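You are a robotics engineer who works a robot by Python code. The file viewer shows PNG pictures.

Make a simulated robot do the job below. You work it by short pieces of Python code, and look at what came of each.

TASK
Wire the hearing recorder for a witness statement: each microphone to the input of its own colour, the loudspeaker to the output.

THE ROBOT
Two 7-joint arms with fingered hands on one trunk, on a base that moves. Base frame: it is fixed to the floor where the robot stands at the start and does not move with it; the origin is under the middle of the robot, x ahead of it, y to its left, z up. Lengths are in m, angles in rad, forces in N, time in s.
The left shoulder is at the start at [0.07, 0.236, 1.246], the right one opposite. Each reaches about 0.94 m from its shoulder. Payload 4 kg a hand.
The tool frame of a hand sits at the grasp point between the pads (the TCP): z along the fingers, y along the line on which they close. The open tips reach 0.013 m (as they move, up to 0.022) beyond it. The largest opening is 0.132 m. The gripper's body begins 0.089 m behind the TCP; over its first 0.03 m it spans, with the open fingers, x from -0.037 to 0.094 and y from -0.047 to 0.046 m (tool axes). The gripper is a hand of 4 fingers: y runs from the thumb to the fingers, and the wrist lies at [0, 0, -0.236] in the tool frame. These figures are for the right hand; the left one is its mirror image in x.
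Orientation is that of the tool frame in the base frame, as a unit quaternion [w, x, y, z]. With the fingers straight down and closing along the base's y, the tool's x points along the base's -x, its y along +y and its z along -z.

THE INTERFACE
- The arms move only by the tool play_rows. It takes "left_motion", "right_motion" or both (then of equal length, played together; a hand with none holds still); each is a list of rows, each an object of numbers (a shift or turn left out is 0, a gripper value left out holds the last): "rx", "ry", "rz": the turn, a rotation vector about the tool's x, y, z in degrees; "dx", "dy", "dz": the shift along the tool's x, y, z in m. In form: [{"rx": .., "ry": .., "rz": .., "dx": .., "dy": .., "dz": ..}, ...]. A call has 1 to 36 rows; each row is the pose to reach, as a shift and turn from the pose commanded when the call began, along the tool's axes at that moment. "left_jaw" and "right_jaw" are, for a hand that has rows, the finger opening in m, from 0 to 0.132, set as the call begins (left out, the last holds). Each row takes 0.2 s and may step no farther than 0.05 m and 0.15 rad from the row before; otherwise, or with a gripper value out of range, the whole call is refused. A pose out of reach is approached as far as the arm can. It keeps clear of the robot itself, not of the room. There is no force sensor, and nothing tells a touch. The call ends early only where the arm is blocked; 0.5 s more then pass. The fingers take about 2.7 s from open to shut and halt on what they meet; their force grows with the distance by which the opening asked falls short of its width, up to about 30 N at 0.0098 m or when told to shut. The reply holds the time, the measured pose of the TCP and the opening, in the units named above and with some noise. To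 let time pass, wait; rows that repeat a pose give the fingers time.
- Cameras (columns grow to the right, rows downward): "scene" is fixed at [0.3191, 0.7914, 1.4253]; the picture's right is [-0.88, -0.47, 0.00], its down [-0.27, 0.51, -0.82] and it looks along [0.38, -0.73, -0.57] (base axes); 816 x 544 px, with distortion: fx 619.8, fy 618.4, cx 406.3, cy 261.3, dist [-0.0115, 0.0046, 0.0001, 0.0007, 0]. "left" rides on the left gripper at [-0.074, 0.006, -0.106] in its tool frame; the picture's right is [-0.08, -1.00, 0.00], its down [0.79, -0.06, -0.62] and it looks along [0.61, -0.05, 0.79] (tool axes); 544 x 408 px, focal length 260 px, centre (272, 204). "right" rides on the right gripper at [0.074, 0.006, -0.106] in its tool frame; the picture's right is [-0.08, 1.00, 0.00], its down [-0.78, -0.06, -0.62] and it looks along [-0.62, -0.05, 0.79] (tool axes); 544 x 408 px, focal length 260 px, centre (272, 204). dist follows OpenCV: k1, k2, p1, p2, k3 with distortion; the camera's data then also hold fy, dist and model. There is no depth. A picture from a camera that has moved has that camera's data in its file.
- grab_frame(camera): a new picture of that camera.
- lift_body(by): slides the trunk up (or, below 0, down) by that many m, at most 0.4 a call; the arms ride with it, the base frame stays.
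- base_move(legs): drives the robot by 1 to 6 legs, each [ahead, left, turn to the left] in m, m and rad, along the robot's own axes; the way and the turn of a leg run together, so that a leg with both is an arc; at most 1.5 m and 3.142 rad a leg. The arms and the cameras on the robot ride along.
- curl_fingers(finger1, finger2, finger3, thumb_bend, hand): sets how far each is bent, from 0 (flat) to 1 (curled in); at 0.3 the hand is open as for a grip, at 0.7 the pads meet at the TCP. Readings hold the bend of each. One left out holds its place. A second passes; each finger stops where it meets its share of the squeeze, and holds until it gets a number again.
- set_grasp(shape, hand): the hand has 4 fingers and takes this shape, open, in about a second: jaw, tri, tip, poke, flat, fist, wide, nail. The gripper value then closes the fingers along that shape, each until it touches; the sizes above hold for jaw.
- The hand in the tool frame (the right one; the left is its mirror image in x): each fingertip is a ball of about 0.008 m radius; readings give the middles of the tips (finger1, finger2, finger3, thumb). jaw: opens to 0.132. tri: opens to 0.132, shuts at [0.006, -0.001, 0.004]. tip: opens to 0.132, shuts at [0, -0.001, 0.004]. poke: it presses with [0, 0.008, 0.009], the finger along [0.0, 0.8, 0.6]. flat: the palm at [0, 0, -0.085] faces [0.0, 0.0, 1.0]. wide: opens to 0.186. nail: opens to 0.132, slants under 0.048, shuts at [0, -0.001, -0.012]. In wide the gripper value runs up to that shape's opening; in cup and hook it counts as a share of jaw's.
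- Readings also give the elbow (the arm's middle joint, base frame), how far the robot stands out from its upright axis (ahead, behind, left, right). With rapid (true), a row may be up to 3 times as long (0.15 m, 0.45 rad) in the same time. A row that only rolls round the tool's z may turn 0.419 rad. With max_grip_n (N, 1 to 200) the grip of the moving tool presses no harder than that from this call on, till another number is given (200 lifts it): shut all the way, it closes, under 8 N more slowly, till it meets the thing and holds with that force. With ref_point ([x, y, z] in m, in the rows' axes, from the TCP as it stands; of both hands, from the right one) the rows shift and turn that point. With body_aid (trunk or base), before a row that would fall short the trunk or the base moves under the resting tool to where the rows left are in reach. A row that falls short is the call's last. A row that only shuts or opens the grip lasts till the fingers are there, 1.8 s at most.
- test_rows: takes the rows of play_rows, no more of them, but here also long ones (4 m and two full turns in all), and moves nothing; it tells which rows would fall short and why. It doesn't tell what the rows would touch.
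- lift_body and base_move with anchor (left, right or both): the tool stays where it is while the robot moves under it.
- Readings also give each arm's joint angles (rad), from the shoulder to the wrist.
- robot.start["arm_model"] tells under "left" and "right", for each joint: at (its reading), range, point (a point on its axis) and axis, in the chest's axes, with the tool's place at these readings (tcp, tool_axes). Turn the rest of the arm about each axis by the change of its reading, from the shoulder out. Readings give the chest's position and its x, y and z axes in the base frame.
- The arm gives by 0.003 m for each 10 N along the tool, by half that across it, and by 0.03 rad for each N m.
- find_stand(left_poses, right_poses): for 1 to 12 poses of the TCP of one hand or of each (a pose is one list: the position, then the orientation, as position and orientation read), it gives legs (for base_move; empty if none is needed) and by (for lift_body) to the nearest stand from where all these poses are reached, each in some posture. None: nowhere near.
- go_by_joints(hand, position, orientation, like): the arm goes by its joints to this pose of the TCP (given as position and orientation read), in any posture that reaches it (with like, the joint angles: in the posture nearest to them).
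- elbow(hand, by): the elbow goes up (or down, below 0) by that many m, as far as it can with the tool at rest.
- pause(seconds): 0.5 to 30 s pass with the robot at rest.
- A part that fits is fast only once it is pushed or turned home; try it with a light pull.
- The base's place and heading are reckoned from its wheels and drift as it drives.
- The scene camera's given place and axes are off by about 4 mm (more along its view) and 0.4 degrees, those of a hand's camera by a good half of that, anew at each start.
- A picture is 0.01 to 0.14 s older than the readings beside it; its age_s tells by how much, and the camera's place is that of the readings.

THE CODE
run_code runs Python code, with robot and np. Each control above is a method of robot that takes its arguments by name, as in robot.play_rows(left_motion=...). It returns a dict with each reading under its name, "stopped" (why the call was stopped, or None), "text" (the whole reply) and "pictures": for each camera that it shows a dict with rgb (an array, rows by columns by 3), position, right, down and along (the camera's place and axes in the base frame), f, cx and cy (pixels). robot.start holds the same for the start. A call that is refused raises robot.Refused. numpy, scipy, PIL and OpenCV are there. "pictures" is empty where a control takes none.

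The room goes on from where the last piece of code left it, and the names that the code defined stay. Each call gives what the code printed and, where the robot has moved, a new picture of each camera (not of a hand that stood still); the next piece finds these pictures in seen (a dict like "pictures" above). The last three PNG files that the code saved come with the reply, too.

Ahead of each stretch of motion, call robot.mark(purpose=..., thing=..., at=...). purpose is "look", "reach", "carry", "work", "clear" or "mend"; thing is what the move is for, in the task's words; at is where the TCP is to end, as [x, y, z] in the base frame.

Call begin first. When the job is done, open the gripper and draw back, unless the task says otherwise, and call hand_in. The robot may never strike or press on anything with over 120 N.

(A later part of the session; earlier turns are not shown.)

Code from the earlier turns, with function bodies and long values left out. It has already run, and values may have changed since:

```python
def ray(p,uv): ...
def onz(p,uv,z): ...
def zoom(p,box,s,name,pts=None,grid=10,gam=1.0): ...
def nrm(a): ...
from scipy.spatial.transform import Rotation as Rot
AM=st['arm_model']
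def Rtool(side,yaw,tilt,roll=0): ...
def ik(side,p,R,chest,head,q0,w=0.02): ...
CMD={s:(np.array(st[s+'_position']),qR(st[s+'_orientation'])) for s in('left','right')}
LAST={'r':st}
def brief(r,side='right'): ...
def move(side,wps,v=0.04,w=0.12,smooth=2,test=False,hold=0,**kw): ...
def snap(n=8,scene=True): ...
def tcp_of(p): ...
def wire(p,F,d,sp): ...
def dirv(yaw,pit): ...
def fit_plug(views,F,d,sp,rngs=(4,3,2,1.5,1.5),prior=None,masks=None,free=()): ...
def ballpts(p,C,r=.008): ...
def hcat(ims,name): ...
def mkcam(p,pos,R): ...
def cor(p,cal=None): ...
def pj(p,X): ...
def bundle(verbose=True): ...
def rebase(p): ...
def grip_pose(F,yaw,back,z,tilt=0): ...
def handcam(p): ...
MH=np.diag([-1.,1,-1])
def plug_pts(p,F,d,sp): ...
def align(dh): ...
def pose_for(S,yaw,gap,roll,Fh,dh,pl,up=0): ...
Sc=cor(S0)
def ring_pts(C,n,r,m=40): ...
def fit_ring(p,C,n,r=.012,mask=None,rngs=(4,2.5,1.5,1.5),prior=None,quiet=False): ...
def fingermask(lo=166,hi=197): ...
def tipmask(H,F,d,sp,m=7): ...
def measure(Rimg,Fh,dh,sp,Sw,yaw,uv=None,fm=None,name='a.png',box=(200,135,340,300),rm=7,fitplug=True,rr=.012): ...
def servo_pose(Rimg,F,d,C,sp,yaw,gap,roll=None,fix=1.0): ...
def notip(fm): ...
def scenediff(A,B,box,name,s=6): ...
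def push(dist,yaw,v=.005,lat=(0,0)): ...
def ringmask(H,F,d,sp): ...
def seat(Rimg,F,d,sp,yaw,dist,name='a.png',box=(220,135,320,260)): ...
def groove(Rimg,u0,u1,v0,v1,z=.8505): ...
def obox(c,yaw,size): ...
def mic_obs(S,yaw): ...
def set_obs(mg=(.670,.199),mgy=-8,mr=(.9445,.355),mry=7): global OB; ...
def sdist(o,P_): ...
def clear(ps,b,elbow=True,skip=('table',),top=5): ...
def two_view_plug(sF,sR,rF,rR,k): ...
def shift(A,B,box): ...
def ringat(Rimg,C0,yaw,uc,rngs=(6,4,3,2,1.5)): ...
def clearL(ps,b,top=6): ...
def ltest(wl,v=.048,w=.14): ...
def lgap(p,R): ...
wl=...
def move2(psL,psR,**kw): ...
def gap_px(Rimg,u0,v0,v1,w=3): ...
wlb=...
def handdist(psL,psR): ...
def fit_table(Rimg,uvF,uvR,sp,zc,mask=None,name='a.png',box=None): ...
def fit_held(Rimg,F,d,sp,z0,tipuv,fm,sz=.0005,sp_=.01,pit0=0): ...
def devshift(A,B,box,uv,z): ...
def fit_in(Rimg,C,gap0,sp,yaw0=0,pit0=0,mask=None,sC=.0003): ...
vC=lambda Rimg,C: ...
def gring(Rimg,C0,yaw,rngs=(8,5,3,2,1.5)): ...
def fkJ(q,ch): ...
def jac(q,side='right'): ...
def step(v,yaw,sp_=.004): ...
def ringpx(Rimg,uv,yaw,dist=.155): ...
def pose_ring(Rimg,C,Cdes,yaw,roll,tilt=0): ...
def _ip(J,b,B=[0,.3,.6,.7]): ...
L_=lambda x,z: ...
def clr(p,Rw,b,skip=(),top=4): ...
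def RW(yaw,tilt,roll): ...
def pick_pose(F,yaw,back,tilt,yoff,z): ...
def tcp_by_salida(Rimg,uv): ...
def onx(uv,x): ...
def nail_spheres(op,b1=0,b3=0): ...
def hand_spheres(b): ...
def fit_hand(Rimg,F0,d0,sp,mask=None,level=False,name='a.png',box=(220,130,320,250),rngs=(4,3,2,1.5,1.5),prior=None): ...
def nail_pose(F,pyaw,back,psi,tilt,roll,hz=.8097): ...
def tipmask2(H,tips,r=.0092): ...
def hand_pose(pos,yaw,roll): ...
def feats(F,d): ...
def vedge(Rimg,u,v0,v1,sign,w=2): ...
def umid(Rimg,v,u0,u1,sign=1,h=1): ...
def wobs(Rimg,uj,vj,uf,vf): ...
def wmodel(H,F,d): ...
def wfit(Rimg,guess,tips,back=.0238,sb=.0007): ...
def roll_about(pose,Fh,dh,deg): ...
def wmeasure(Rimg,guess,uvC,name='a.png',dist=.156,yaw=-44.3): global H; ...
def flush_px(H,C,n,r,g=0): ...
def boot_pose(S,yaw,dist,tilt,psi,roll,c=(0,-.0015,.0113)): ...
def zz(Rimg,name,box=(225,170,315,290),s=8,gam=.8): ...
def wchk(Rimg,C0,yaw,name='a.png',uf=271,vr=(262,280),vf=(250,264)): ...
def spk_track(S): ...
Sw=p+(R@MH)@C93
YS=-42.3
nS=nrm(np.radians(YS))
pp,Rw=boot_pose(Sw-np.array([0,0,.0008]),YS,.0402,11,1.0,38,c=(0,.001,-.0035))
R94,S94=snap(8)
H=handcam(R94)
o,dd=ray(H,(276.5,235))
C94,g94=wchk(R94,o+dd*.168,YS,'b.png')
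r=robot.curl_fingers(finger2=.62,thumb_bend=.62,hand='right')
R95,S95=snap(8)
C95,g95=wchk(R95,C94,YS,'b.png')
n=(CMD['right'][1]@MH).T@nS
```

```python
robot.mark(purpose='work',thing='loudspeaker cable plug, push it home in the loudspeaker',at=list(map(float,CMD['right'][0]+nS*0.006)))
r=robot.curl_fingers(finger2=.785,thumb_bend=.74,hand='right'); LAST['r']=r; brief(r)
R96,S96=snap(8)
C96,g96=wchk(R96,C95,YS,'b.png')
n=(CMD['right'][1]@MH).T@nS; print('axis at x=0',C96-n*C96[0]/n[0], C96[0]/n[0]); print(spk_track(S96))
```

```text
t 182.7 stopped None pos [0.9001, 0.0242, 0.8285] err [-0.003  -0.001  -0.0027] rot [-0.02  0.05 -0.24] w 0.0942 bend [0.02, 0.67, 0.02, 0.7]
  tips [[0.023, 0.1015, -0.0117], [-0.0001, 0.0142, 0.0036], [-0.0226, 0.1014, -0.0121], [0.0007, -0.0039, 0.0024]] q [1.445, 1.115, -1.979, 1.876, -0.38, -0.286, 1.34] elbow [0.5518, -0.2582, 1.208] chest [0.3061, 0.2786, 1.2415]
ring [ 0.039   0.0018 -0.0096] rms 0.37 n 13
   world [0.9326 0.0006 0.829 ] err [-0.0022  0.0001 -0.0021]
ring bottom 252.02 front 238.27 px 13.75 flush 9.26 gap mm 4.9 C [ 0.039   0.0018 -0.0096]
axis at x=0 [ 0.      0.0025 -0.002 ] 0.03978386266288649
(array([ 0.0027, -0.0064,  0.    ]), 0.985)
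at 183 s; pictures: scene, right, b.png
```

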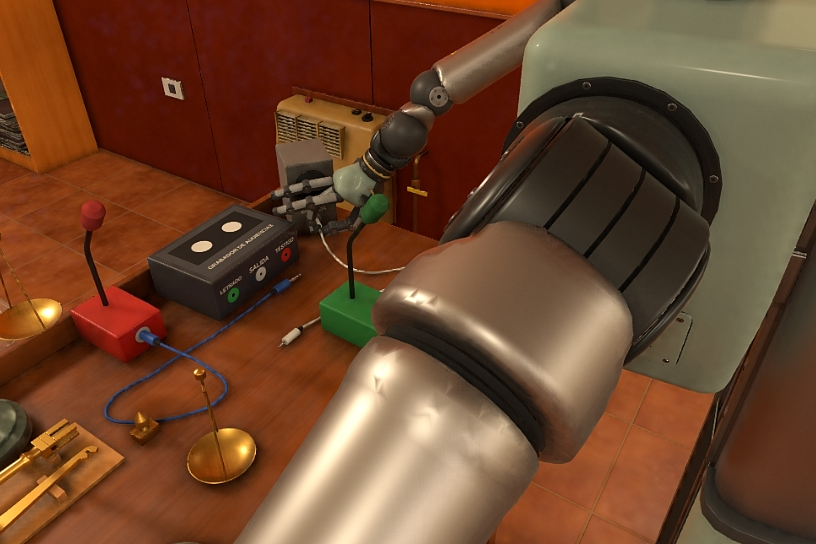

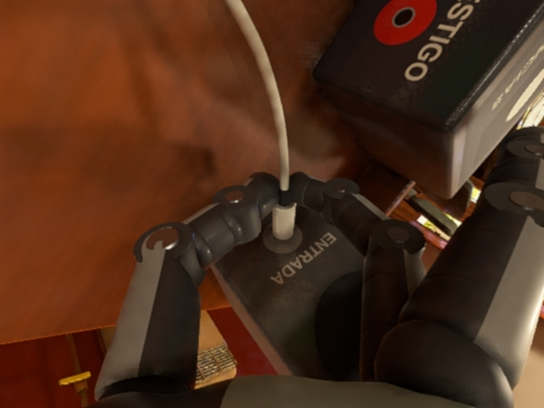

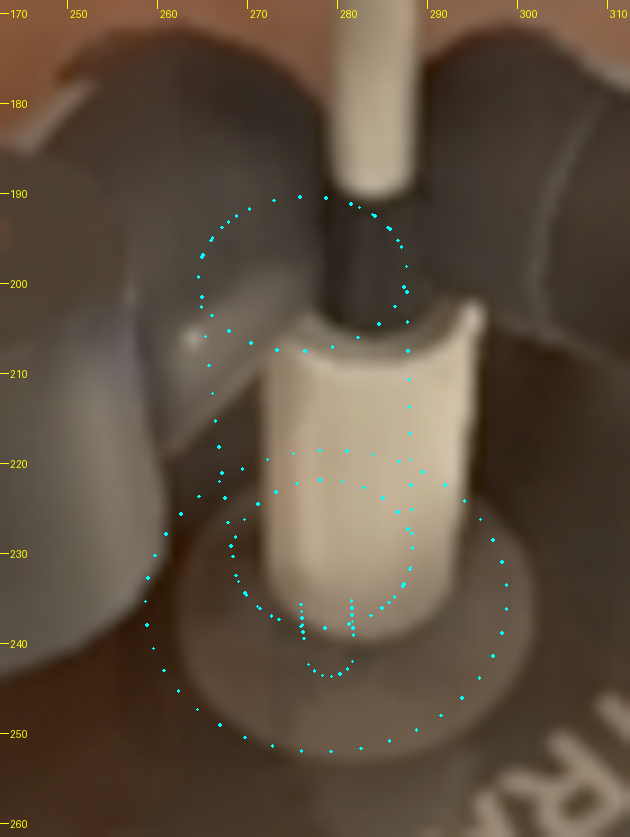

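```python
P96=CMD['right']
r=step([7,-3.0,-1.2],YS)
R97,S97=snap(8)
H=handcam(R97)
print(spk_track(S97))
zz(R97,'a.png',box=(230,160,330,270))
```

```text
t 183.6 stopped None pos [0.9046, 0.0171, 0.8289] err [-0.0017 -0.0012 -0.0011] rot [-0.03  0.15 -0.07] w 0.0936 bend [0.02, 0.67, 0.02, 0.7]
  tips [[0.023, 0.1015, -0.0117], [-0.0001, 0.0142, 0.0036], [-0.0226, 0.1014, -0.0121], [0.0001, -0.003, 0.0017]] q [1.443, 1.119, -1.977, 1.859, -0.379, -0.264, 1.33] elbow [0.5494, -0.2573, 1.2074] chest [0.306, 0.2789, 1.2415]
(array([ 0.0071, -0.0103,  0.    ]), 0.981)
at 184 s; pictures: scene, right, a.png
```

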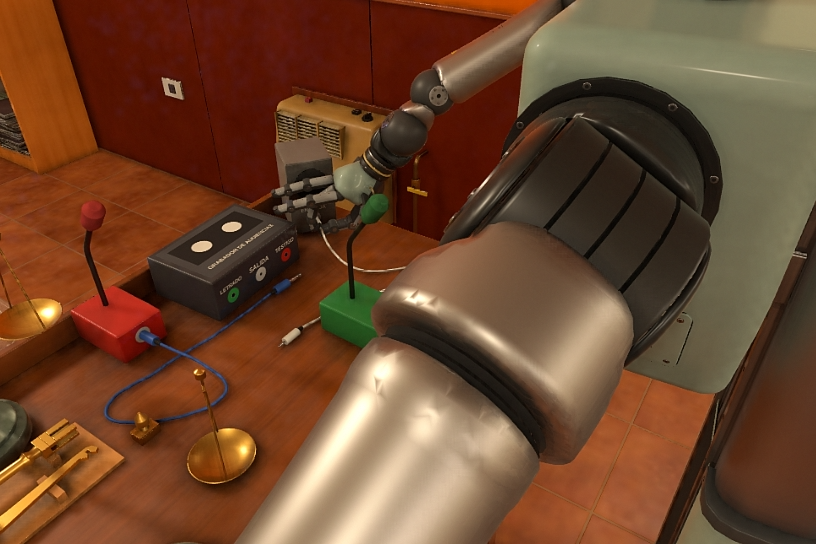

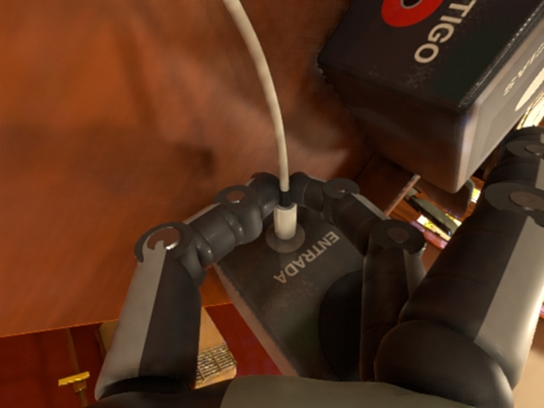

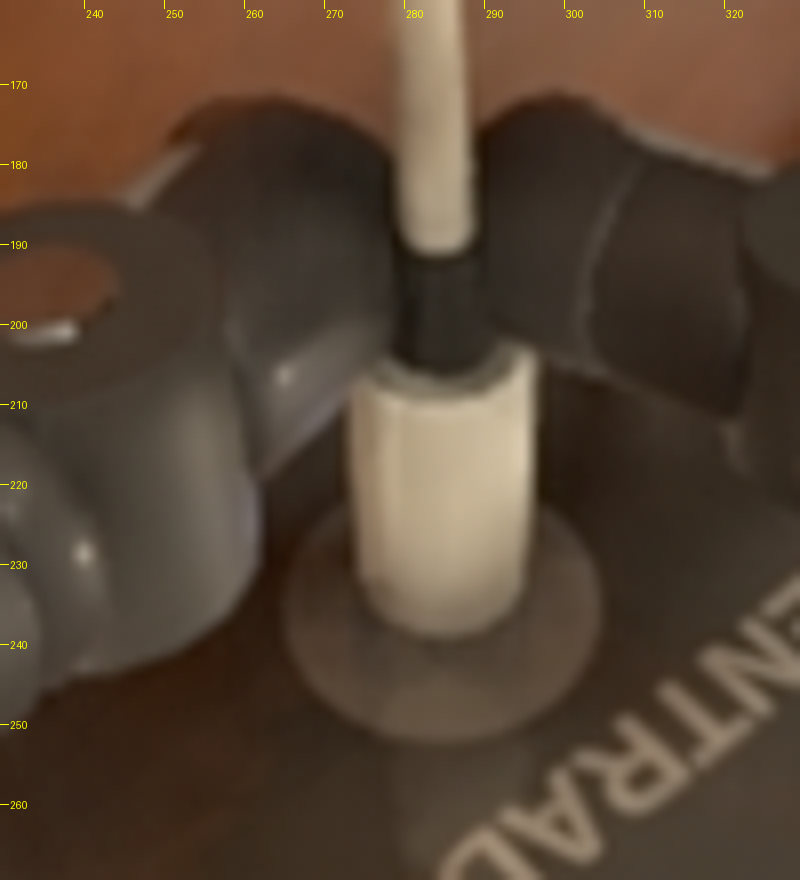

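```python
def wchk2(Rimg,uv,yaw,name='b.png',dist=.168):
    H=handcam(Rimg); o,dd=ray(H,uv); C,g=wchk(Rimg,o+dd*dist,yaw,name)
    n=(CMD['right'][1]@MH).T@nrm(np.radians(yaw)); print('axis at x=0',C-n*C[0]/n[0], C[0]/n[0]); return C,g
C97,g97=wchk2(R97,(284.7,235.5),YS,'a.png')
r=step([8,0.3,-0.3],YS)
R98,S98=snap(8)
print(spk_track(S98))
C98,g98=wchk2(R98,(284.7,234),YS,'b.png')
```

```text
ring [ 0.0408  0.0055 -0.0108] rms 0.04 n 29
   world [ 0.9384 -0.0053  0.8294] err [-0.0033 -0.0002 -0.0021]
ring bottom 252.11 front 238.76 px 13.35 flush 9.15 gap mm 4.6 C [ 0.0408  0.0055 -0.0108]
axis at x=0 [ 0.      0.0062 -0.0028] 0.04152837014970903
t 184.8 stopped None pos [0.9067, 0.015, 0.8273] err [-0.0057  0.0018 -0.0024] rot [0.17 0.37 0.15] w 0.0936 bend [0.02, 0.67, 0.02, 0.7]
  tips [[0.023, 0.1015, -0.0117], [-0.0001, 0.0142, 0.0036], [-0.0226, 0.1014, -0.0121], [0.0001, -0.003, 0.0017]] q [1.44, 1.114, -1.974, 1.836, -0.382, -0.241, 1.323] elbow [0.5525, -0.2546, 1.2051] chest [0.3033, 0.2793, 1.241]
(array([ 0.0075, -0.0175,  0.    ]), 0.983)
ring [ 0.0406  0.0034 -0.0066] rms 0.04 n 26
   world [ 0.9389 -0.0116  0.8292] err [-0.0055  0.001  -0.0038]
ring bottom 257.54 front 243.29 px 14.25 flush 9.47 gap mm 5.3 C [ 0.0406  0.0034 -0.0066]
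axis at x=0 [0.     0.0041 0.0013] 0.04134331829900047
at 185 s; pictures: scene, right, a.png, b.png
```

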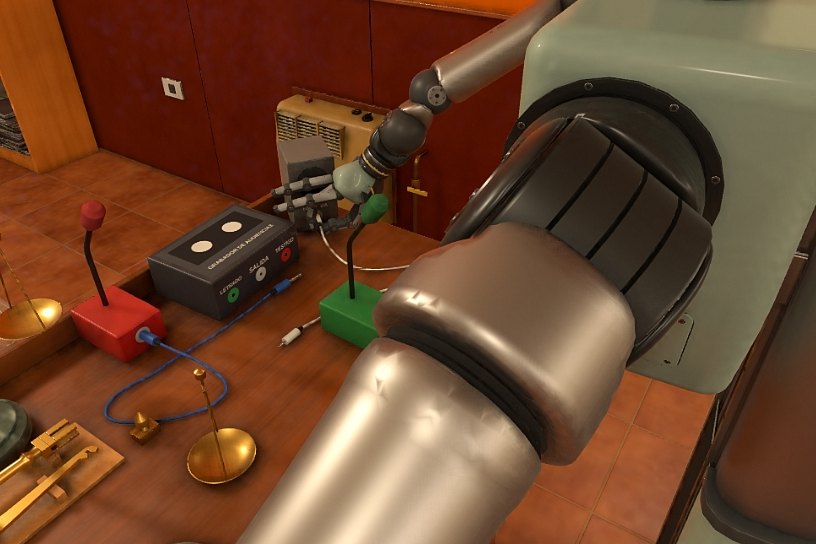

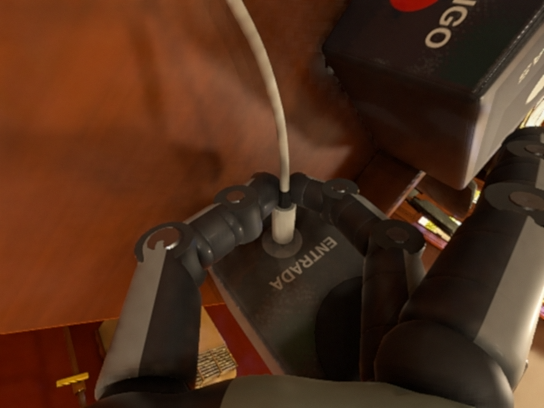

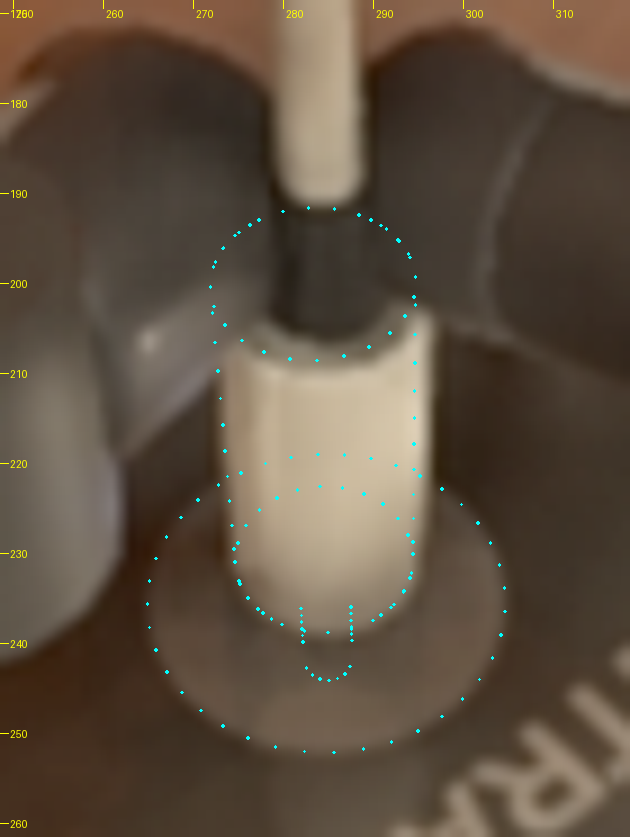

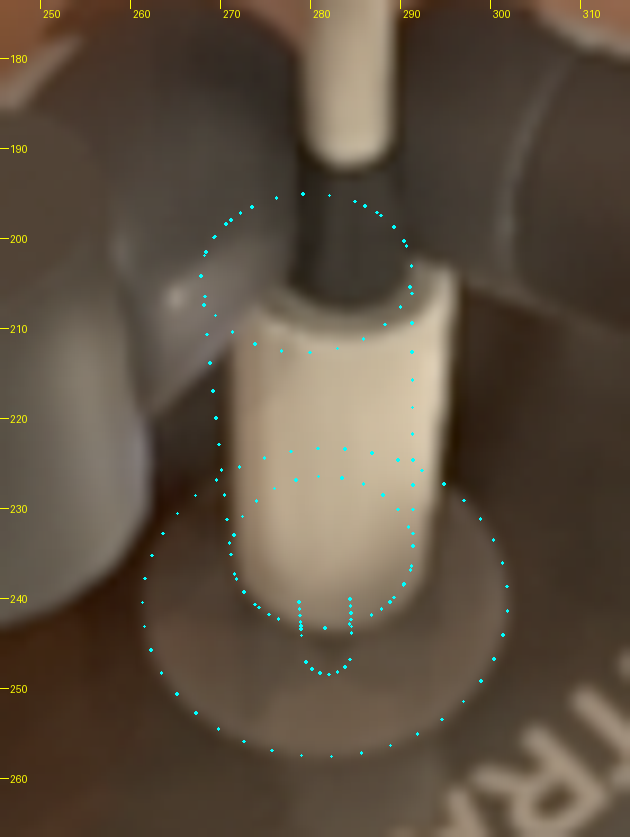

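```python
robot.mark(purpose='mend',thing='loudspeaker cable plug, ease off',at=list(map(float,CMD['right'][0]-nS*0.004)))
r=step([-4,-4.5,1.2],YS,.012)
r=robot.curl_fingers(finger2=.62,thumb_bend=.62,hand='right'); LAST['r']=r; brief(r)
R99,S99=snap(8)
print(spk_track(S99))
zoom(S99,(265,130,345,245),8,'a.png',gam=.7)
zoom(R99,(150,100,500,400),3,'b.png',gam=.7,grid=20)
print(wl,wlb); print(CMD['left'])
```

```text
t 185.9 stopped None pos [0.9047, 0.0112, 0.8276] err [-0.0017 -0.0013 -0.0033] rot [ 0.01  0.25 -0.04] w 0.0928 bend [0.02, 0.68, 0.02, 0.7]
  tips [[0.023, 0.1015, -0.0117], [-0.0001, 0.0142, 0.0036], [-0.0226, 0.1014, -0.0121], [0.0001, -0.003, 0.0017]] q [1.438, 1.127, -1.972, 1.85, -0.379, -0.251, 1.319] elbow [0.5471, -0.2576, 1.2053] chest [0.304, 0.2775, 1.2396]
t 187.0 stopped None pos [0.9073, 0.0115, 0.8297] err [ 0.0009 -0.001  -0.0012] rot [ 0.09 -0.19 -0.03] w 0.1123 bend [0.02, 0.62, 0.02, 0.62]
  tips [[0.023, 0.1015, -0.0117], [0.0, 0.0221, 0.0047], [-0.0226, 0.1014, -0.0121], [0.0004, -0.0218, 0.0036]] q [1.442, 1.129, -1.97, 1.848, -0.379, -0.251, 1.318] elbow [0.549, -0.2559, 1.2078] chest [0.3038, 0.2772, 1.2396]
(array([ 0.0075, -0.0186,  0.    ]), 0.98)
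[((0.43, 0.6, 0.68), array([[-0.5198, -0.8192, -0.2424],
       [-0.7424,  0.5736, -0.3462],
       [ 0.4226,  0.    , -0.9063]])), ((0.465, 0.44, 0.88), array([[-0.    , -1.    , -0.    ],
       [-0.4226,  0.    , -0.9063],
       [ 0.9063,  0.    , -0.4226]])), ((0.61, 0.36, 0.925), array([[ 0.0738, -0.9903,  0.118 ],
       [-0.5248, -0.1392, -0.8398],
       [ 0.848 ,  0.    , -0.5299]])), ((0.72, 0.295, 0.96), array([[ 0.0258, -0.9939, -0.1071],
       [-0.8495,  0.0347, -0.5265],
       [ 0.527 ,  0.1045, -0.8434]])), ((0.805, 0.245, 0.93), array([[-0.1019, -0.9633, -0.2484],
       [-0.9478,  0.1699, -0.27  ],
       [ 0.3023,  0.2079, -0.9303]])), (array([0.824, 0.186, 0.878]), array([[-0.2145, -0.9403, -0.2644],
       [-0.9433,  0.2696, -0.1934],
       [ 0.2532,  0.2079, -0.9448]])), (array([0.819, 0.176, 0.838]), array([[-0.2145, -0.9403, -0.2644],
       [-0.9433,  0.2696, -0.1934],
       [ 0.2532,  0.2079, -0.9448]]))] [(array([0.824, 0.186, 0.878]), array([[-0.2145, -0.9403, -0.2644],
       [-0.9433,  0.2696, -0.1934],
       [ 0.2532,  0.2079, -0.9448]])), ((0.805, 0.245, 0.93), array([[-0.1019, -0.9633, -0.2484],
       [-0.9478,  0.1699, -0.27  ],
       [ 0.3023,  0.2079, -0.9303]])), ((0.72, 0.295, 0.96), array([[ 0.0258, -0.9939, -0.1071],
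       [-0.8495,  0.0347, -0.5265],
       [ 0.527 ,  0.1045, -0.8434]])), ((0.61, 0.36, 0.925), array([[ 0.0738, -0.9903,  0.118 ],
       [-0.5248, -0.1392, -0.8398],
       [ 0.848 ,  0.    , -0.5299]])), ((0.465, 0.44, 0.88), array([[-0.    , -1.    , -0.    ],
       [-0.4226,  0.    , -0.9063],
       [ 0.9063,  0.    , -0.4226]])), ((0.42, 0.58, 0.68), array([[-0.2346, -0.9659, -0.1094],
       [-0.8754,  0.2588, -0.4082],
       [ 0.4226,  0.    , -0.9063]])), ((0.4, 0.6, 0.55), array([[-0.2578, -0.9659, -0.0226],
       [-0.9623,  0.2588, -0.0842],
       [ 0.0872, -0.    , -0.9962]]))]
(array([0.4 , 0.6 , 0.55]), array([[-0.2578, -0.9659, -0.0226],
       [-0.9623,  0.2588, -0.0842],
       [ 0.0872,  0.    , -0.9962]]))
at 187 s; pictures: scene, right, a.png, b.png
```

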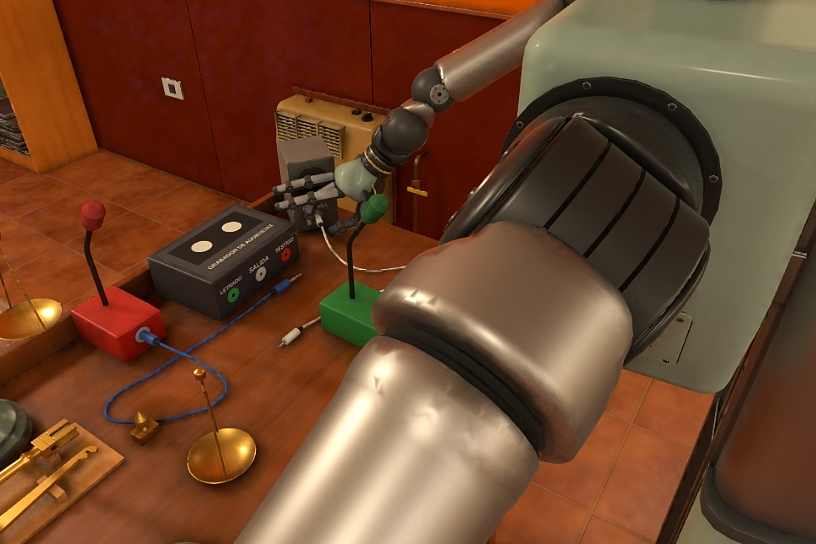

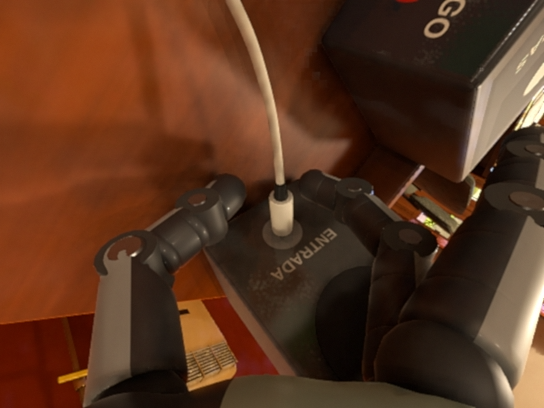

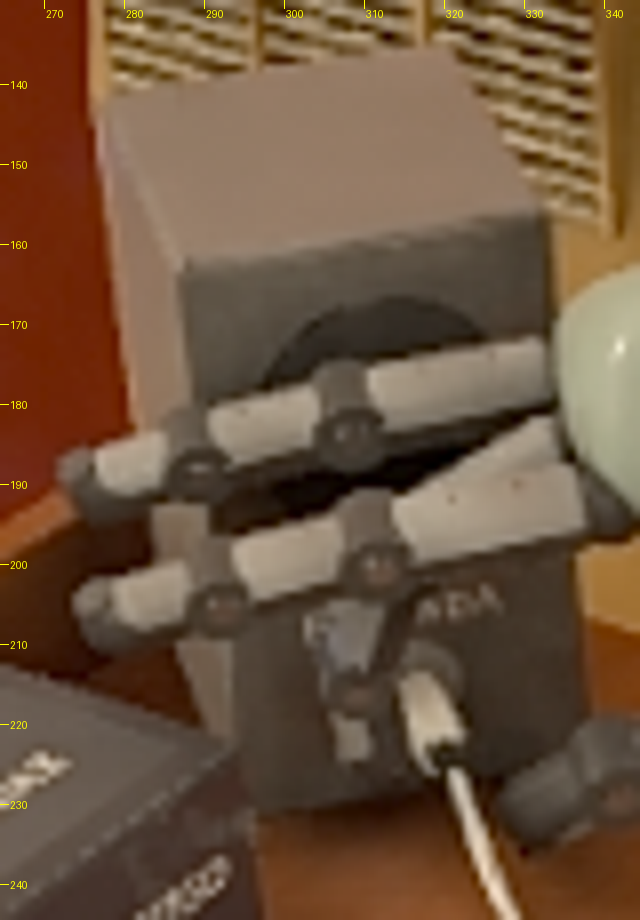

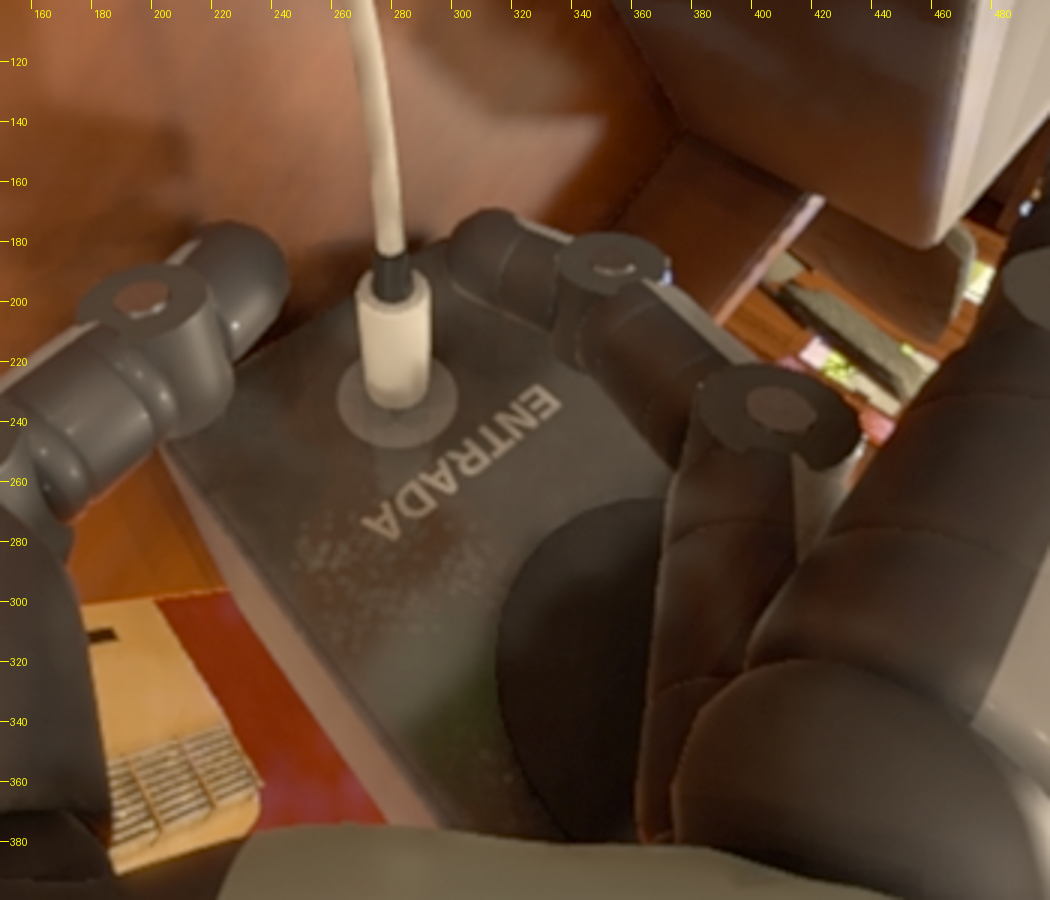

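```python
c99=np.array([onz(Sc,uv,.944) for uv in [(287.3,162.3),(332.5,155.6),(320,135),(276.5,141.5)]])
c85=np.array([onz(Sc,uv,.944) for uv in [(284.5,167.8),(331,160.8),(318.5,139),(275.3,145.5)]])
for c in (c85,c99):
    print(c.round(4), c.mean(0)); a=(c[3]+c[2]-c[0]-c[1])/2; b=(c[0]+c[3]-c[1]-c[2])/2
    print('depth',np.linalg.norm(a),np.degrees(np.arctan2(a[1],a[0])),'width',np.linalg.norm(b),np.degrees(np.arctan2(b[1],b[0]))-90)
C99,g99=wchk2(R99,(282,232),-40,'b.png')
# speaker's front face edges in the hand camera
t,R=tcp_of(R99)
for uv in [(232,219),(262,197),(295,180),(203,245)]: print(onz(R99,uv,.8005))
print('table edge',[onz(R99,uv,.8005) for uv in [(2,323),(95,311),(180,301),(225,297)]])
print('rim foot',[onz(R99,uv,.8005) for uv in [(378,142),(355,176)]])
print(AM['left']['range'], LAST['r']['left_joint angles'])
```

```text
[[ 0.9574  0.0352  0.944 ]
 [ 0.9021 -0.0246  0.944 ]
 [ 0.9745 -0.0923  0.944 ]
 [ 1.0282 -0.0314  0.944 ]] [ 0.9655 -0.0283  0.944 ]
depth 0.09814992399972979 -43.17439527629655 width 0.08133605997843123 -42.09290558328041
[[ 0.9662  0.0156  0.944 ]
 [ 0.9114 -0.0436  0.944 ]
 [ 0.9825 -0.1091  0.944 ]
 [ 1.0372 -0.0468  0.944 ]] [ 0.9743 -0.046   0.944 ]
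depth 0.09562787015263183 -41.96093519770672 width 0.08174160813041843 -42.030564698328895
ring [ 0.0378  0.0039 -0.011 ] rms 0.11 n 28
   world [ 0.939  -0.0109  0.8292] err [-0.0002 -0.0013 -0.0017]
ring bottom 248.88 front 235.58 px 13.3 flush 9.3 gap mm 4.5 C [ 0.0378  0.0039 -0.011 ]
axis at x=0 [ 0.      0.0033 -0.0027] 0.03870515892624754
[ 0.9278 -0.0262  0.8005]
[ 0.9427 -0.0055  0.8005]
[0.9661 0.0145 0.8005]
[ 0.9167 -0.0485  0.8005]
table edge [array([ 0.834 , -0.0926,  0.8005]), array([ 0.8702, -0.0952,  0.8005]), array([ 0.9268, -0.1004,  0.8005]), array([ 0.9766, -0.1067,  0.8005])]
rim foot [array([1.0522, 0.0801, 0.8005]), array([1.0555, 0.0423, 0.8005])]
[[-1.15192, 2.96706], [-0.40143, 2.56563], [-2.56563, 2.56563], [0.03491, 2.51327], [-1.46608, 1.46608], [-2.00713, 2.00713], [-3.00197, 3.00197]] [0.539, 1.141, -2.133, 1.88, -0.024, -0.586, -1.599]
at 187 s; pictures: b.png
```

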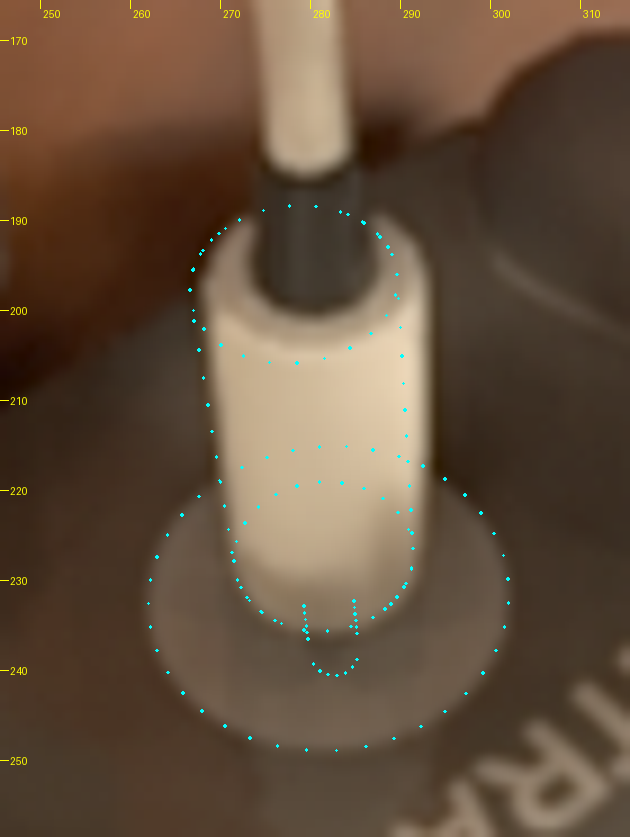

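```python
YS=-42.0; nS=nrm(np.radians(YS)); lS=nrm(np.radians(YS+90))
cS=np.array([.9743,-.046,.872]); Rs=Rot.from_euler('z',YS,degrees=True).as_matrix()
o=OB['spk']; OB['spk']=('box',cS,o[2] if False else Rs,o[3]); print(o[2],Rs)
ch=np.array(LAST['r']['chest position']); qL=np.array(LAST['r']['left_joint angles']); qRr=np.array(LAST['r']['right_joint angles'])
ML=np.diag([1,-1,-1.])  # left: hand-frame spheres -> tool
def left_spheres(p,R,b):
    Sp,nm=hand_spheres(b); T=Sp[:,:3]@MH.T; T[:,0]*=-1
    return p+T@R.T,Sp[:,3],list(nm)
def right_body():
    p,R=CMD['right']; Sp,nm=hand_spheres((0,.62,0,.62)); P_=p+Sp[:,:3]@(R@MH).T; w=p-R[:,2]*.236; e=np.array(LAST['r']['right_elbow'])
    return np.r_[P_,[w+(e-w)*s for s in np.linspace(.1,1,8)]],np.r_[Sp[:,3],[.05]*8],list(nm)+['fore']*8
def lclear(p,R,b,q0,skip=(),top=6):
    P_,rr,nm=left_spheres(p,R,b); q,e,pts=ik('left',p,R,ch,0,q0); w=p-R[:,2]*.236
    P_=np.r_[P_,[w+(pts[3]-w)*s for s in np.linspace(.1,1,8)]]; rr=np.r_[rr,[.055]*8]; nm=nm+['fore']*8
    out=[]
    for k,o in OB.items():
        if k in skip: continue
        dd=sdist(o,P_)-rr; j=dd.argmin(); out.append((round(float(dd[j])*1e3),k,nm[j]))
    Q,rq,nq=right_body(); D=np.linalg.norm(P_[:,None]-Q[None],axis=2)-rr[:,None]-rq[None]; i,j=np.unravel_index(D.argmin(),D.shape)
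    out.append((round(float(D[i,j])*1e3),'R_'+nq[j],nm[i]))
    return q,e,pts[3],sorted(out)[:top]
for flip in (0,180,-180):
  for tilt in (30,40,50,60):
    R=Rtool('left',YS,tilt,0)@Rot.from_euler('z',flip,degrees=True).as_matrix(); p=np.r_[cS[:2],.917]
    q0=np.array([1.3,.3,-1.5,.9,0,0,np.radians(flip)*.8])
    q,e,el,o=lclear(p,R,(.3,.3,.3,.3),q0); print(flip,tilt,q.round(2),round(e,4),el.round(3),o)
```

```text
[[ 0.7157  0.6984  0.    ]
 [-0.6984  0.7157 -0.    ]
 [-0.      0.      1.    ]] [[ 0.7431  0.6691  0.    ]
 [-0.6691  0.7431 -0.    ]
 [-0.      0.      1.    ]]
0 30 [ 1.23 -0.4  -1.13  0.62 -0.82 -0.61 -0.26] 0.3553 [0.666 0.35  1.151] [(2, 'spk', 'f1'), (3, 'R_box', 'f1'), (62, 'ghead', 'fore'), (73, 'rec', 'th'), (93, 'table', 'f1'), (99, 'gneck2', 'fore')]
0 40 [ 1.21 -0.4  -1.18  0.64 -0.7  -0.6  -0.3 ] 0.0982 [0.663 0.35  1.142] [(-2, 'R_box', 'f1'), (0, 'spk', 'f1'), (46, 'ghead', 'fore'), (73, 'rec', 'th'), (81, 'gneck2', 'fore'), (90, 'table', 'f1')]
0 50 [ 1.2  -0.31 -1.38  0.82 -0.53 -0.55 -0.17] 0.0004 [0.672 0.378 1.129] [(-15, 'R_f1', 'cam'), (1, 'spk', 'f2'), (33, 'ghead', 'fore'), (61, 'rec', 'cam'), (62, 'gneck2', 'fore'), (88, 'gneck', 'fore')]
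0 60 [ 1.12 -0.21 -1.47  0.98 -0.25 -0.56 -0.26] 0.0002 [0.672 0.41  1.098] [(-22, 'R_palm', 'f1'), (-3, 'spk', 'th'), (16, 'ghead', 'fore'), (32, 'gneck2', 'fore'), (46, 'rec', 'cam'), (54, 'gneck', 'fore')]
180 30 [ 1.23 -0.4  -1.13  0.62 -0.82 -0.61  2.88] 0.3548 [0.666 0.35  1.151] [(2, 'spk', 'f3'), (22, 'R_f3', 'f3'), (58, 'rec', 'f3'), (61, 'ghead', 'fore'), (93, 'table', 'f3'), (98, 'gneck2', 'fore')]
180 40 [ 1.2  -0.4  -1.17  0.64 -0.7  -0.61  2.83] 0.0978 [0.662 0.35  1.141] [(0, 'spk', 'f3'), (10, 'R_palm', 'palm'), (45, 'ghead', 'fore'), (58, 'rec', 'f3'), (81, 'gneck2', 'fore'), (90, 'table', 'f3')]
180 50 [ 0.95 -0.35 -0.97  0.85 -0.38 -0.76  2.39] 0.0004 [0.639 0.368 1.071] [(-2, 'R_palm', 'palm'), (1, 'spk', 'f2'), (2, 'ghead', 'fore'), (29, 'gneck2', 'fore'), (58, 'rec', 'f3'), (63, 'gneck', 'fore')]
180 60 [ 0.87 -0.26 -1.09  0.98 -0.17 -0.65  2.35] 0.0002 [0.631 0.395 1.041] [(-14, 'R_f1', 'box'), (-11, 'ghead', 'fore'), (-3, 'spk', 'th'), (7, 'gneck2', 'fore'), (30, 'gneck', 'fore'), (56, 'rec', 'f3')]
-180 30 [ 1.4  -0.4  -1.54  0.63 -0.84 -0.27 -3.  ] 0.3664 [0.673 0.347 1.191] [(2, 'spk', 'f3'), (22, 'R_f3', 'f3'), (58, 'rec', 'f3'), (84, 'ghead', 'fore'), (93, 'table', 'f3'), (121, 'gneck2', 'fore')]
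-180 40 [ 1.38 -0.4  -1.59  0.65 -0.73 -0.31 -3.  ] 0.1167 [0.672 0.347 1.183] [(0, 'spk', 'f3'), (10, 'R_palm', 'palm'), (58, 'rec', 'f3'), (68, 'ghead', 'fore'), (90, 'table', 'f3'), (101, 'gneck2', 'fore')]
-180 50 [ 1.48 -0.36 -1.92  0.83 -0.5  -0.27 -2.7 ] 0.0005 [0.682 0.362 1.201] [(-2, 'R_palm', 'palm'), (1, 'spk', 'f2'), (58, 'rec', 'f3'), (60, 'ghead', 'fore'), (88, 'gneck2', 'fore'), (88, 'table', 'f3')]
-180 60 [ 1.44 -0.28 -2.    0.98 -0.25 -0.42 -2.72] 0.0003 [0.691 0.388 1.187] [(-14, 'R_f1', 'box'), (-3, 'spk', 'th'), (38, 'ghead', 'fore'), (56, 'rec', 'f3'), (60, 'gneck2', 'fore'), (77, 'gneck', 'fore')]
at 187 s; pictures: none, as the robot has not moved
```

```python
def RL(yaw,tilt,spin=-90): return Rtool('left',yaw,tilt,0)@Rot.from_euler('z',spin,degrees=True).as_matrix()
print(RL(-42,45).round(2),RL(-42,45,90).round(2))
bL=(.68,.67,.67,.67)
def press_pose(yaw,tilt,c,spin):
    R=RL(yaw,tilt,spin); P_,rr,nm=left_spheres(np.zeros(3),R,bL); m=np.isin(nm,['f1','f2','f3','th'])
    h=(P_[:,2]-rr); h[~m]=9; lo=h.min(); k=h<lo+.0015; cc=P_[k].mean(0)
    return np.r_[np.array(c)-cc[:2],.944-lo],R
for spin in (90,):
 for yaw in (-42,-55,-68):
  for tilt in (35,45,55):
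    p,R=press_pose(yaw,tilt,cS[:2],spin)
    q,e,el,o=lclear(p,R,bL,np.array([1.3,.1,-1.8,.9,0,0,-1.6]),skip=('spk','table')); print(spin,yaw,tilt,p.round(3),q.round(2),round(e,4),el.round(3),o[:3])
for spin in (-90,):
 for yaw in (-42,-55,-68):
  for tilt in (35,45,55):
    p,R=press_pose(yaw,tilt,cS[:2],spin)
    q,e,el,o=lclear(p,R,bL,np.array([1.3,.1,-1.8,.9,0,0,-1.6]),skip=('spk','table')); print(spin,yaw,tilt,p.round(3),q.round(2),round(e,4),el.round(3),o[:3])
```

```text
[[ 0.67  0.53  0.53]
 [ 0.74 -0.47 -0.47]
 [ 0.    0.71 -0.71]] [[-0.67 -0.53  0.53]
 [-0.74  0.47 -0.47]
 [ 0.   -0.71 -0.71]]
90 -42 35 [ 0.979 -0.051  0.964] [ 1.35 -0.4  -1.23  0.64 -0.86 -0.51 -1.68] 0.2591 [0.673 0.349 1.183] [(29, 'R_palm', 'f3'), (91, 'ghead', 'fore'), (116, 'rec', 'f1')]
90 -42 45 [ 0.99  -0.049  0.965] [ 1.3  -0.4  -1.22  0.64 -0.71 -0.53 -1.78] 0.0343 [0.67  0.349 1.17 ] [(28, 'R_f3', 'f3'), (75, 'ghead', 'fore'), (106, 'rec', 'f1')]
90 -42 55 [ 0.999 -0.058  0.968] [ 1.31 -0.33 -1.46  0.77 -0.5  -0.45 -1.64] 0.0004 [0.679 0.371 1.163] [(31, 'R_f3', 'f3'), (65, 'ghead', 'fore'), (97, 'gneck2', 'fore')]
90 -55 35 [ 0.978 -0.052  0.964] [ 1.55 -0.4  -1.73  0.63 -0.77  0.04 -1.44] 0.2412 [0.677 0.348 1.23 ] [(32, 'R_f3', 'f3'), (113, 'rec', 'f1'), (123, 'ghead', 'fore')]
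90 -55 45 [ 0.988 -0.053  0.965] [ 1.5  -0.4  -1.71  0.58 -0.66  0.02 -1.51] 0.0347 [0.676 0.348 1.215] [(28, 'R_f3', 'f3'), (105, 'rec', 'f1'), (106, 'ghead', 'fore')]
90 -55 55 [ 0.996 -0.064  0.968] [ 1.38 -0.31 -1.57  0.7  -0.5  -0.13 -1.68] 0.0005 [0.685 0.375 1.18 ] [(31, 'R_f3', 'f3'), (85, 'ghead', 'fore'), (106, 'rec', 'f1')]
90 -68 35 [ 0.977 -0.052  0.964] [ 1.63 -0.4  -2.01  0.63 -0.57  0.36 -1.38] 0.2619 [0.679 0.35  1.247] [(33, 'R_f3', 'f3'), (112, 'rec', 'f1'), (138, 'ghead', 'fore')]
90 -68 45 [ 0.987 -0.056  0.965] [ 1.58 -0.4  -2.04  0.57 -0.43  0.37 -1.38] 0.0861 [0.679 0.35  1.229] [(30, 'R_f3', 'f3'), (105, 'rec', 'f1'), (122, 'ghead', 'fore')]
90 -68 55 [ 0.991 -0.068  0.968] [ 1.46 -0.38 -1.83  0.52 -0.4   0.29 -1.61] 0.0011 [0.679 0.356 1.198] [(31, 'R_f3', 'f3'), (100, 'ghead', 'fore'), (107, 'rec', 'f1')]
-90 -42 35 [ 0.982 -0.053  0.963] [ 2.02 -0.4  -2.57  1.13  0.    0.21 -3.  ] 1.1946 [0.663 0.36  1.353] [(35, 'R_f3', 'th'), (127, 'rec', 'th'), (164, 'ghead', 'fore')]
-90 -42 45 [ 0.982 -0.053  0.965] [ 2.04 -0.4  -2.57  1.21 -0.01  0.02 -3.  ] 1.1641 [0.661 0.36  1.358] [(28, 'R_f3', 'th'), (120, 'rec', 'th'), (141, 'ghead', 'fore')]
-90 -42 55 [ 0.997 -0.066  0.966] [ 2.   -0.4  -2.57  1.21 -0.01 -0.13 -3.  ] 1.2466 [0.665 0.36  1.348] [(32, 'R_palm', 'palm'), (120, 'ghead', 'fore'), (124, 'rec', 'th')]
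-90 -55 35 [ 0.98  -0.054  0.963] [ 1.54 -0.4  -1.72  0.62 -0.76  0.03  1.69] 0.2632 [0.677 0.348 1.228] [(37, 'R_f3', 'th'), (121, 'ghead', 'fore'), (121, 'rec', 'th')]
-90 -55 45 [ 0.98  -0.055  0.965] [ 1.46 -0.4  -1.56  0.58 -0.72 -0.08  1.51] 0.0107 [0.675 0.347 1.206] [(30, 'R_f3', 'th'), (100, 'ghead', 'fore'), (115, 'rec', 'th')]
-90 -55 55 [ 0.992 -0.071  0.966] [ 1.19 -0.36 -1.12  0.66 -0.57 -0.36  0.99] 0.0005 [0.669 0.365 1.137] [(36, 'R_wrist', 'cam'), (59, 'ghead', 'fore'), (89, 'gneck2', 'fore')]
-90 -68 35 [ 0.978 -0.055  0.963] [ 1.62 -0.4  -2.    0.63 -0.57  0.35  1.75] 0.2839 [0.679 0.35  1.245] [(40, 'R_f3', 'th'), (118, 'rec', 'th'), (136, 'ghead', 'fore')]
-90 -68 45 [ 0.978 -0.056  0.965] [ 1.58 -0.4  -2.01  0.58 -0.46  0.36  1.74] 0.0478 [0.679 0.35  1.23 ] [(33, 'R_f3', 'th'), (111, 'rec', 'th'), (120, 'ghead', 'fore')]
-90 -68 55 [ 0.986 -0.074  0.966] [ 1.4  -0.4  -1.61  0.46 -0.53  0.21  1.3 ] 0.0015 [0.673 0.348 1.187] [(39, 'R_f3', 'th'), (89, 'ghead', 'fore'), (117, 'rec', 'th')]
at 187 s; pictures: none, as the robot has not moved
```

```python
cP=cS[:2]-.010*nS[:2]+.010*lS[:2]
pT,RT=press_pose(-48,52,cP,90); print(pT)
wA=[((0.42,0.585,0.68),RL(-80,25,90)),((0.465,0.44,0.88),RL(-90,65,90)),((0.61,0.36,0.935),RL(-80,58,90)),((0.75,0.30,0.99),RL(-70,48,90)),((0.87,0.17,1.03),RL(-58,50,90))]
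wB=[((0.955,0.02,1.025),RL(-50,52,90)),(pT+[-.003,.003,.025],RT),(pT+[0,0,.008],RT)]
ps=move('left',wA+wB,v=.045,w=.13,test=True)
q=qL.copy()
for i,(p,R) in enumerate(ps):
    q,e,el,o=lclear(p,R,bL,q,top=3)
    if i%2==0 or i==len(ps)-1: print(i,p.round(3),q.round(2),round(e,3),el.round(2),o)
```

```text
[ 0.9901 -0.0416  0.9667]
34 left hand would fall short: row 19, 20 (row 19: joint 4 at its end (1 is at the shoulder); short by 0.043 m and 0.052 rad; another posture of the arm reaches the last pose; with body_aid the robot looks for a place from which the rows are in reach)
left fingertips at the last pose, as now bent (base frame): [[1.004, -0.023, 0.961], [0.987, -0.038, 0.961], [0.97, -0.054, 0.959], [0.997, -0.049, 0.982]]
0 [0.401 0.599 0.557] [ 0.12  1.21 -1.61  1.9  -0.12 -0.59 -1.8 ] 0.0 [0.39 0.83 1.09] [(113, 'table', 'fore'), (131, 'base2', 'fore'), (246, 'pan3', 'fore')]
2 [0.405 0.596 0.585] [-0.05  1.29 -1.44  1.98 -0.05 -0.53 -2.13] 0.0 [0.37 0.84 1.11] [(118, 'table', 'palm'), (142, 'base2', 'fore'), (258, 'pan3', 'fore')]
4 [0.41  0.593 0.612] [-0.07  1.37 -1.44  2.04  0.01 -0.44 -2.39] 0.0 [0.37 0.85 1.14] [(99, 'table', 'cam'), (130, 'base2', 'cam'), (236, 'pan3', 'cam')]
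6 [0.414 0.59  0.64 ] [-0.08  1.45 -1.43  2.1   0.02 -0.33 -2.63] 0.0 [0.37 0.85 1.17] [(77, 'table', 'cam'), (105, 'base2', 'cam'), (216, 'pan3', 'cam')]
8 [0.418 0.586 0.667] [-0.09  1.53 -1.4   2.14  0.   -0.22 -2.85] 0.0 [0.37 0.86 1.19] [(62, 'table', 'cam'), (82, 'base2', 'cam'), (201, 'pan3', 'cam')]
10 [0.429 0.557 0.718] [-0.14  1.63 -1.3   2.23 -0.04 -0.04 -2.93] 0.0 [0.38 0.86 1.23] [(45, 'table', 'cam'), (63, 'base2', 'cam'), (194, 'pan3', 'cam')]
12 [0.444 0.507 0.788] [-0.15  1.71 -1.22  2.32 -0.06  0.2  -2.91] 0.0 [0.38 0.86 1.26] [(57, 'base2', 'cam'), (57, 'table', 'cam'), (179, 'pan', 'cam')]
14 [0.46  0.456 0.858] [-0.11  1.73 -1.16  2.39 -0.09  0.4  -2.86] 0.0 [0.39 0.86 1.27] [(70, 'table', 'f1'), (74, 'base2', 'cam'), (160, 'pan', 'cam')]
16 [0.514 0.413 0.899] [ 0.03  1.67 -1.06  2.48 -0.16  0.31 -2.65] 0.0 [0.38 0.86 1.25] [(72, 'table', 'f1'), (92, 'base2', 'cam'), (110, 'stem', 'cam')]
18 [0.587 0.373 0.926] [-0.05  1.46 -0.61  2.51 -0.42  0.09 -2.35] 0.012 [0.39 0.86 1.18] [(44, 'stem', 'cam'), (100, 'table', 'f2'), (114, 'pan', 'f1')]
20 [0.662 0.338 0.955] [ 0.48  1.19 -0.77  2.48 -0.75 -0.1  -2.  ] 0.0 [0.46 0.83 1.12] [(37, 'stem', 'cam'), (114, 'pan', 'f1'), (115, 'ghead', 'th')]
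22 [0.737 0.304 0.985] [ 1.07  1.   -1.17  2.34 -0.86 -0.18 -1.68] 0.0 [0.56 0.79 1.15] [(80, 'ghead', 'th'), (80, 'stem', 'palm'), (91, 'gneck2', 'th')]
24 [0.799 0.247 1.006] [ 1.33  0.78 -1.37  2.17 -0.83 -0.26 -1.5 ] 0.0 [0.63 0.73 1.18] [(63, 'ghead', 'f3'), (65, 'gneck2', 'f3'), (67, 'gneck', 'f3')]
26 [0.857 0.184 1.025] [ 1.44  0.55 -1.45  1.96 -0.81 -0.33 -1.38] 0.0 [0.68 0.67 1.21] [(81, 'ghead', 'f3'), (89, 'gneck2', 'f3'), (91, 'gneck', 'f3')]
28 [0.903 0.111 1.028] [ 1.46  0.31 -1.47  1.7  -0.79 -0.39 -1.36] 0.0 [0.71 0.59 1.21] [(94, 'R_f1', 'f3'), (110, 'ghead', 'palm'), (115, 'pan2', 'fore')]
30 [0.946 0.035 1.025] [ 1.45  0.06 -1.46  1.38 -0.75 -0.42 -1.41] 0.0 [0.72 0.5  1.2 ] [(66, 'spk', 'f2'), (69, 'R_f3', 'f3'), (124, 'pan2', 'fore')]
32 [ 0.983 -0.03   0.989] [ 1.38 -0.19 -1.45  0.96 -0.64 -0.38 -1.58] 0.0 [0.7  0.41 1.18] [(22, 'spk', 'f2'), (37, 'R_f3', 'f3'), (100, 'ghead', 'fore')]
33 [ 0.99  -0.042  0.975] [ 1.35 -0.26 -1.45  0.85 -0.61 -0.36 -1.64] 0.0 [0.69 0.39 1.17] [(8, 'spk', 'f3'), (27, 'R_f3', 'f3'), (87, 'ghead', 'fore')]
at 187 s; pictures: scene
```

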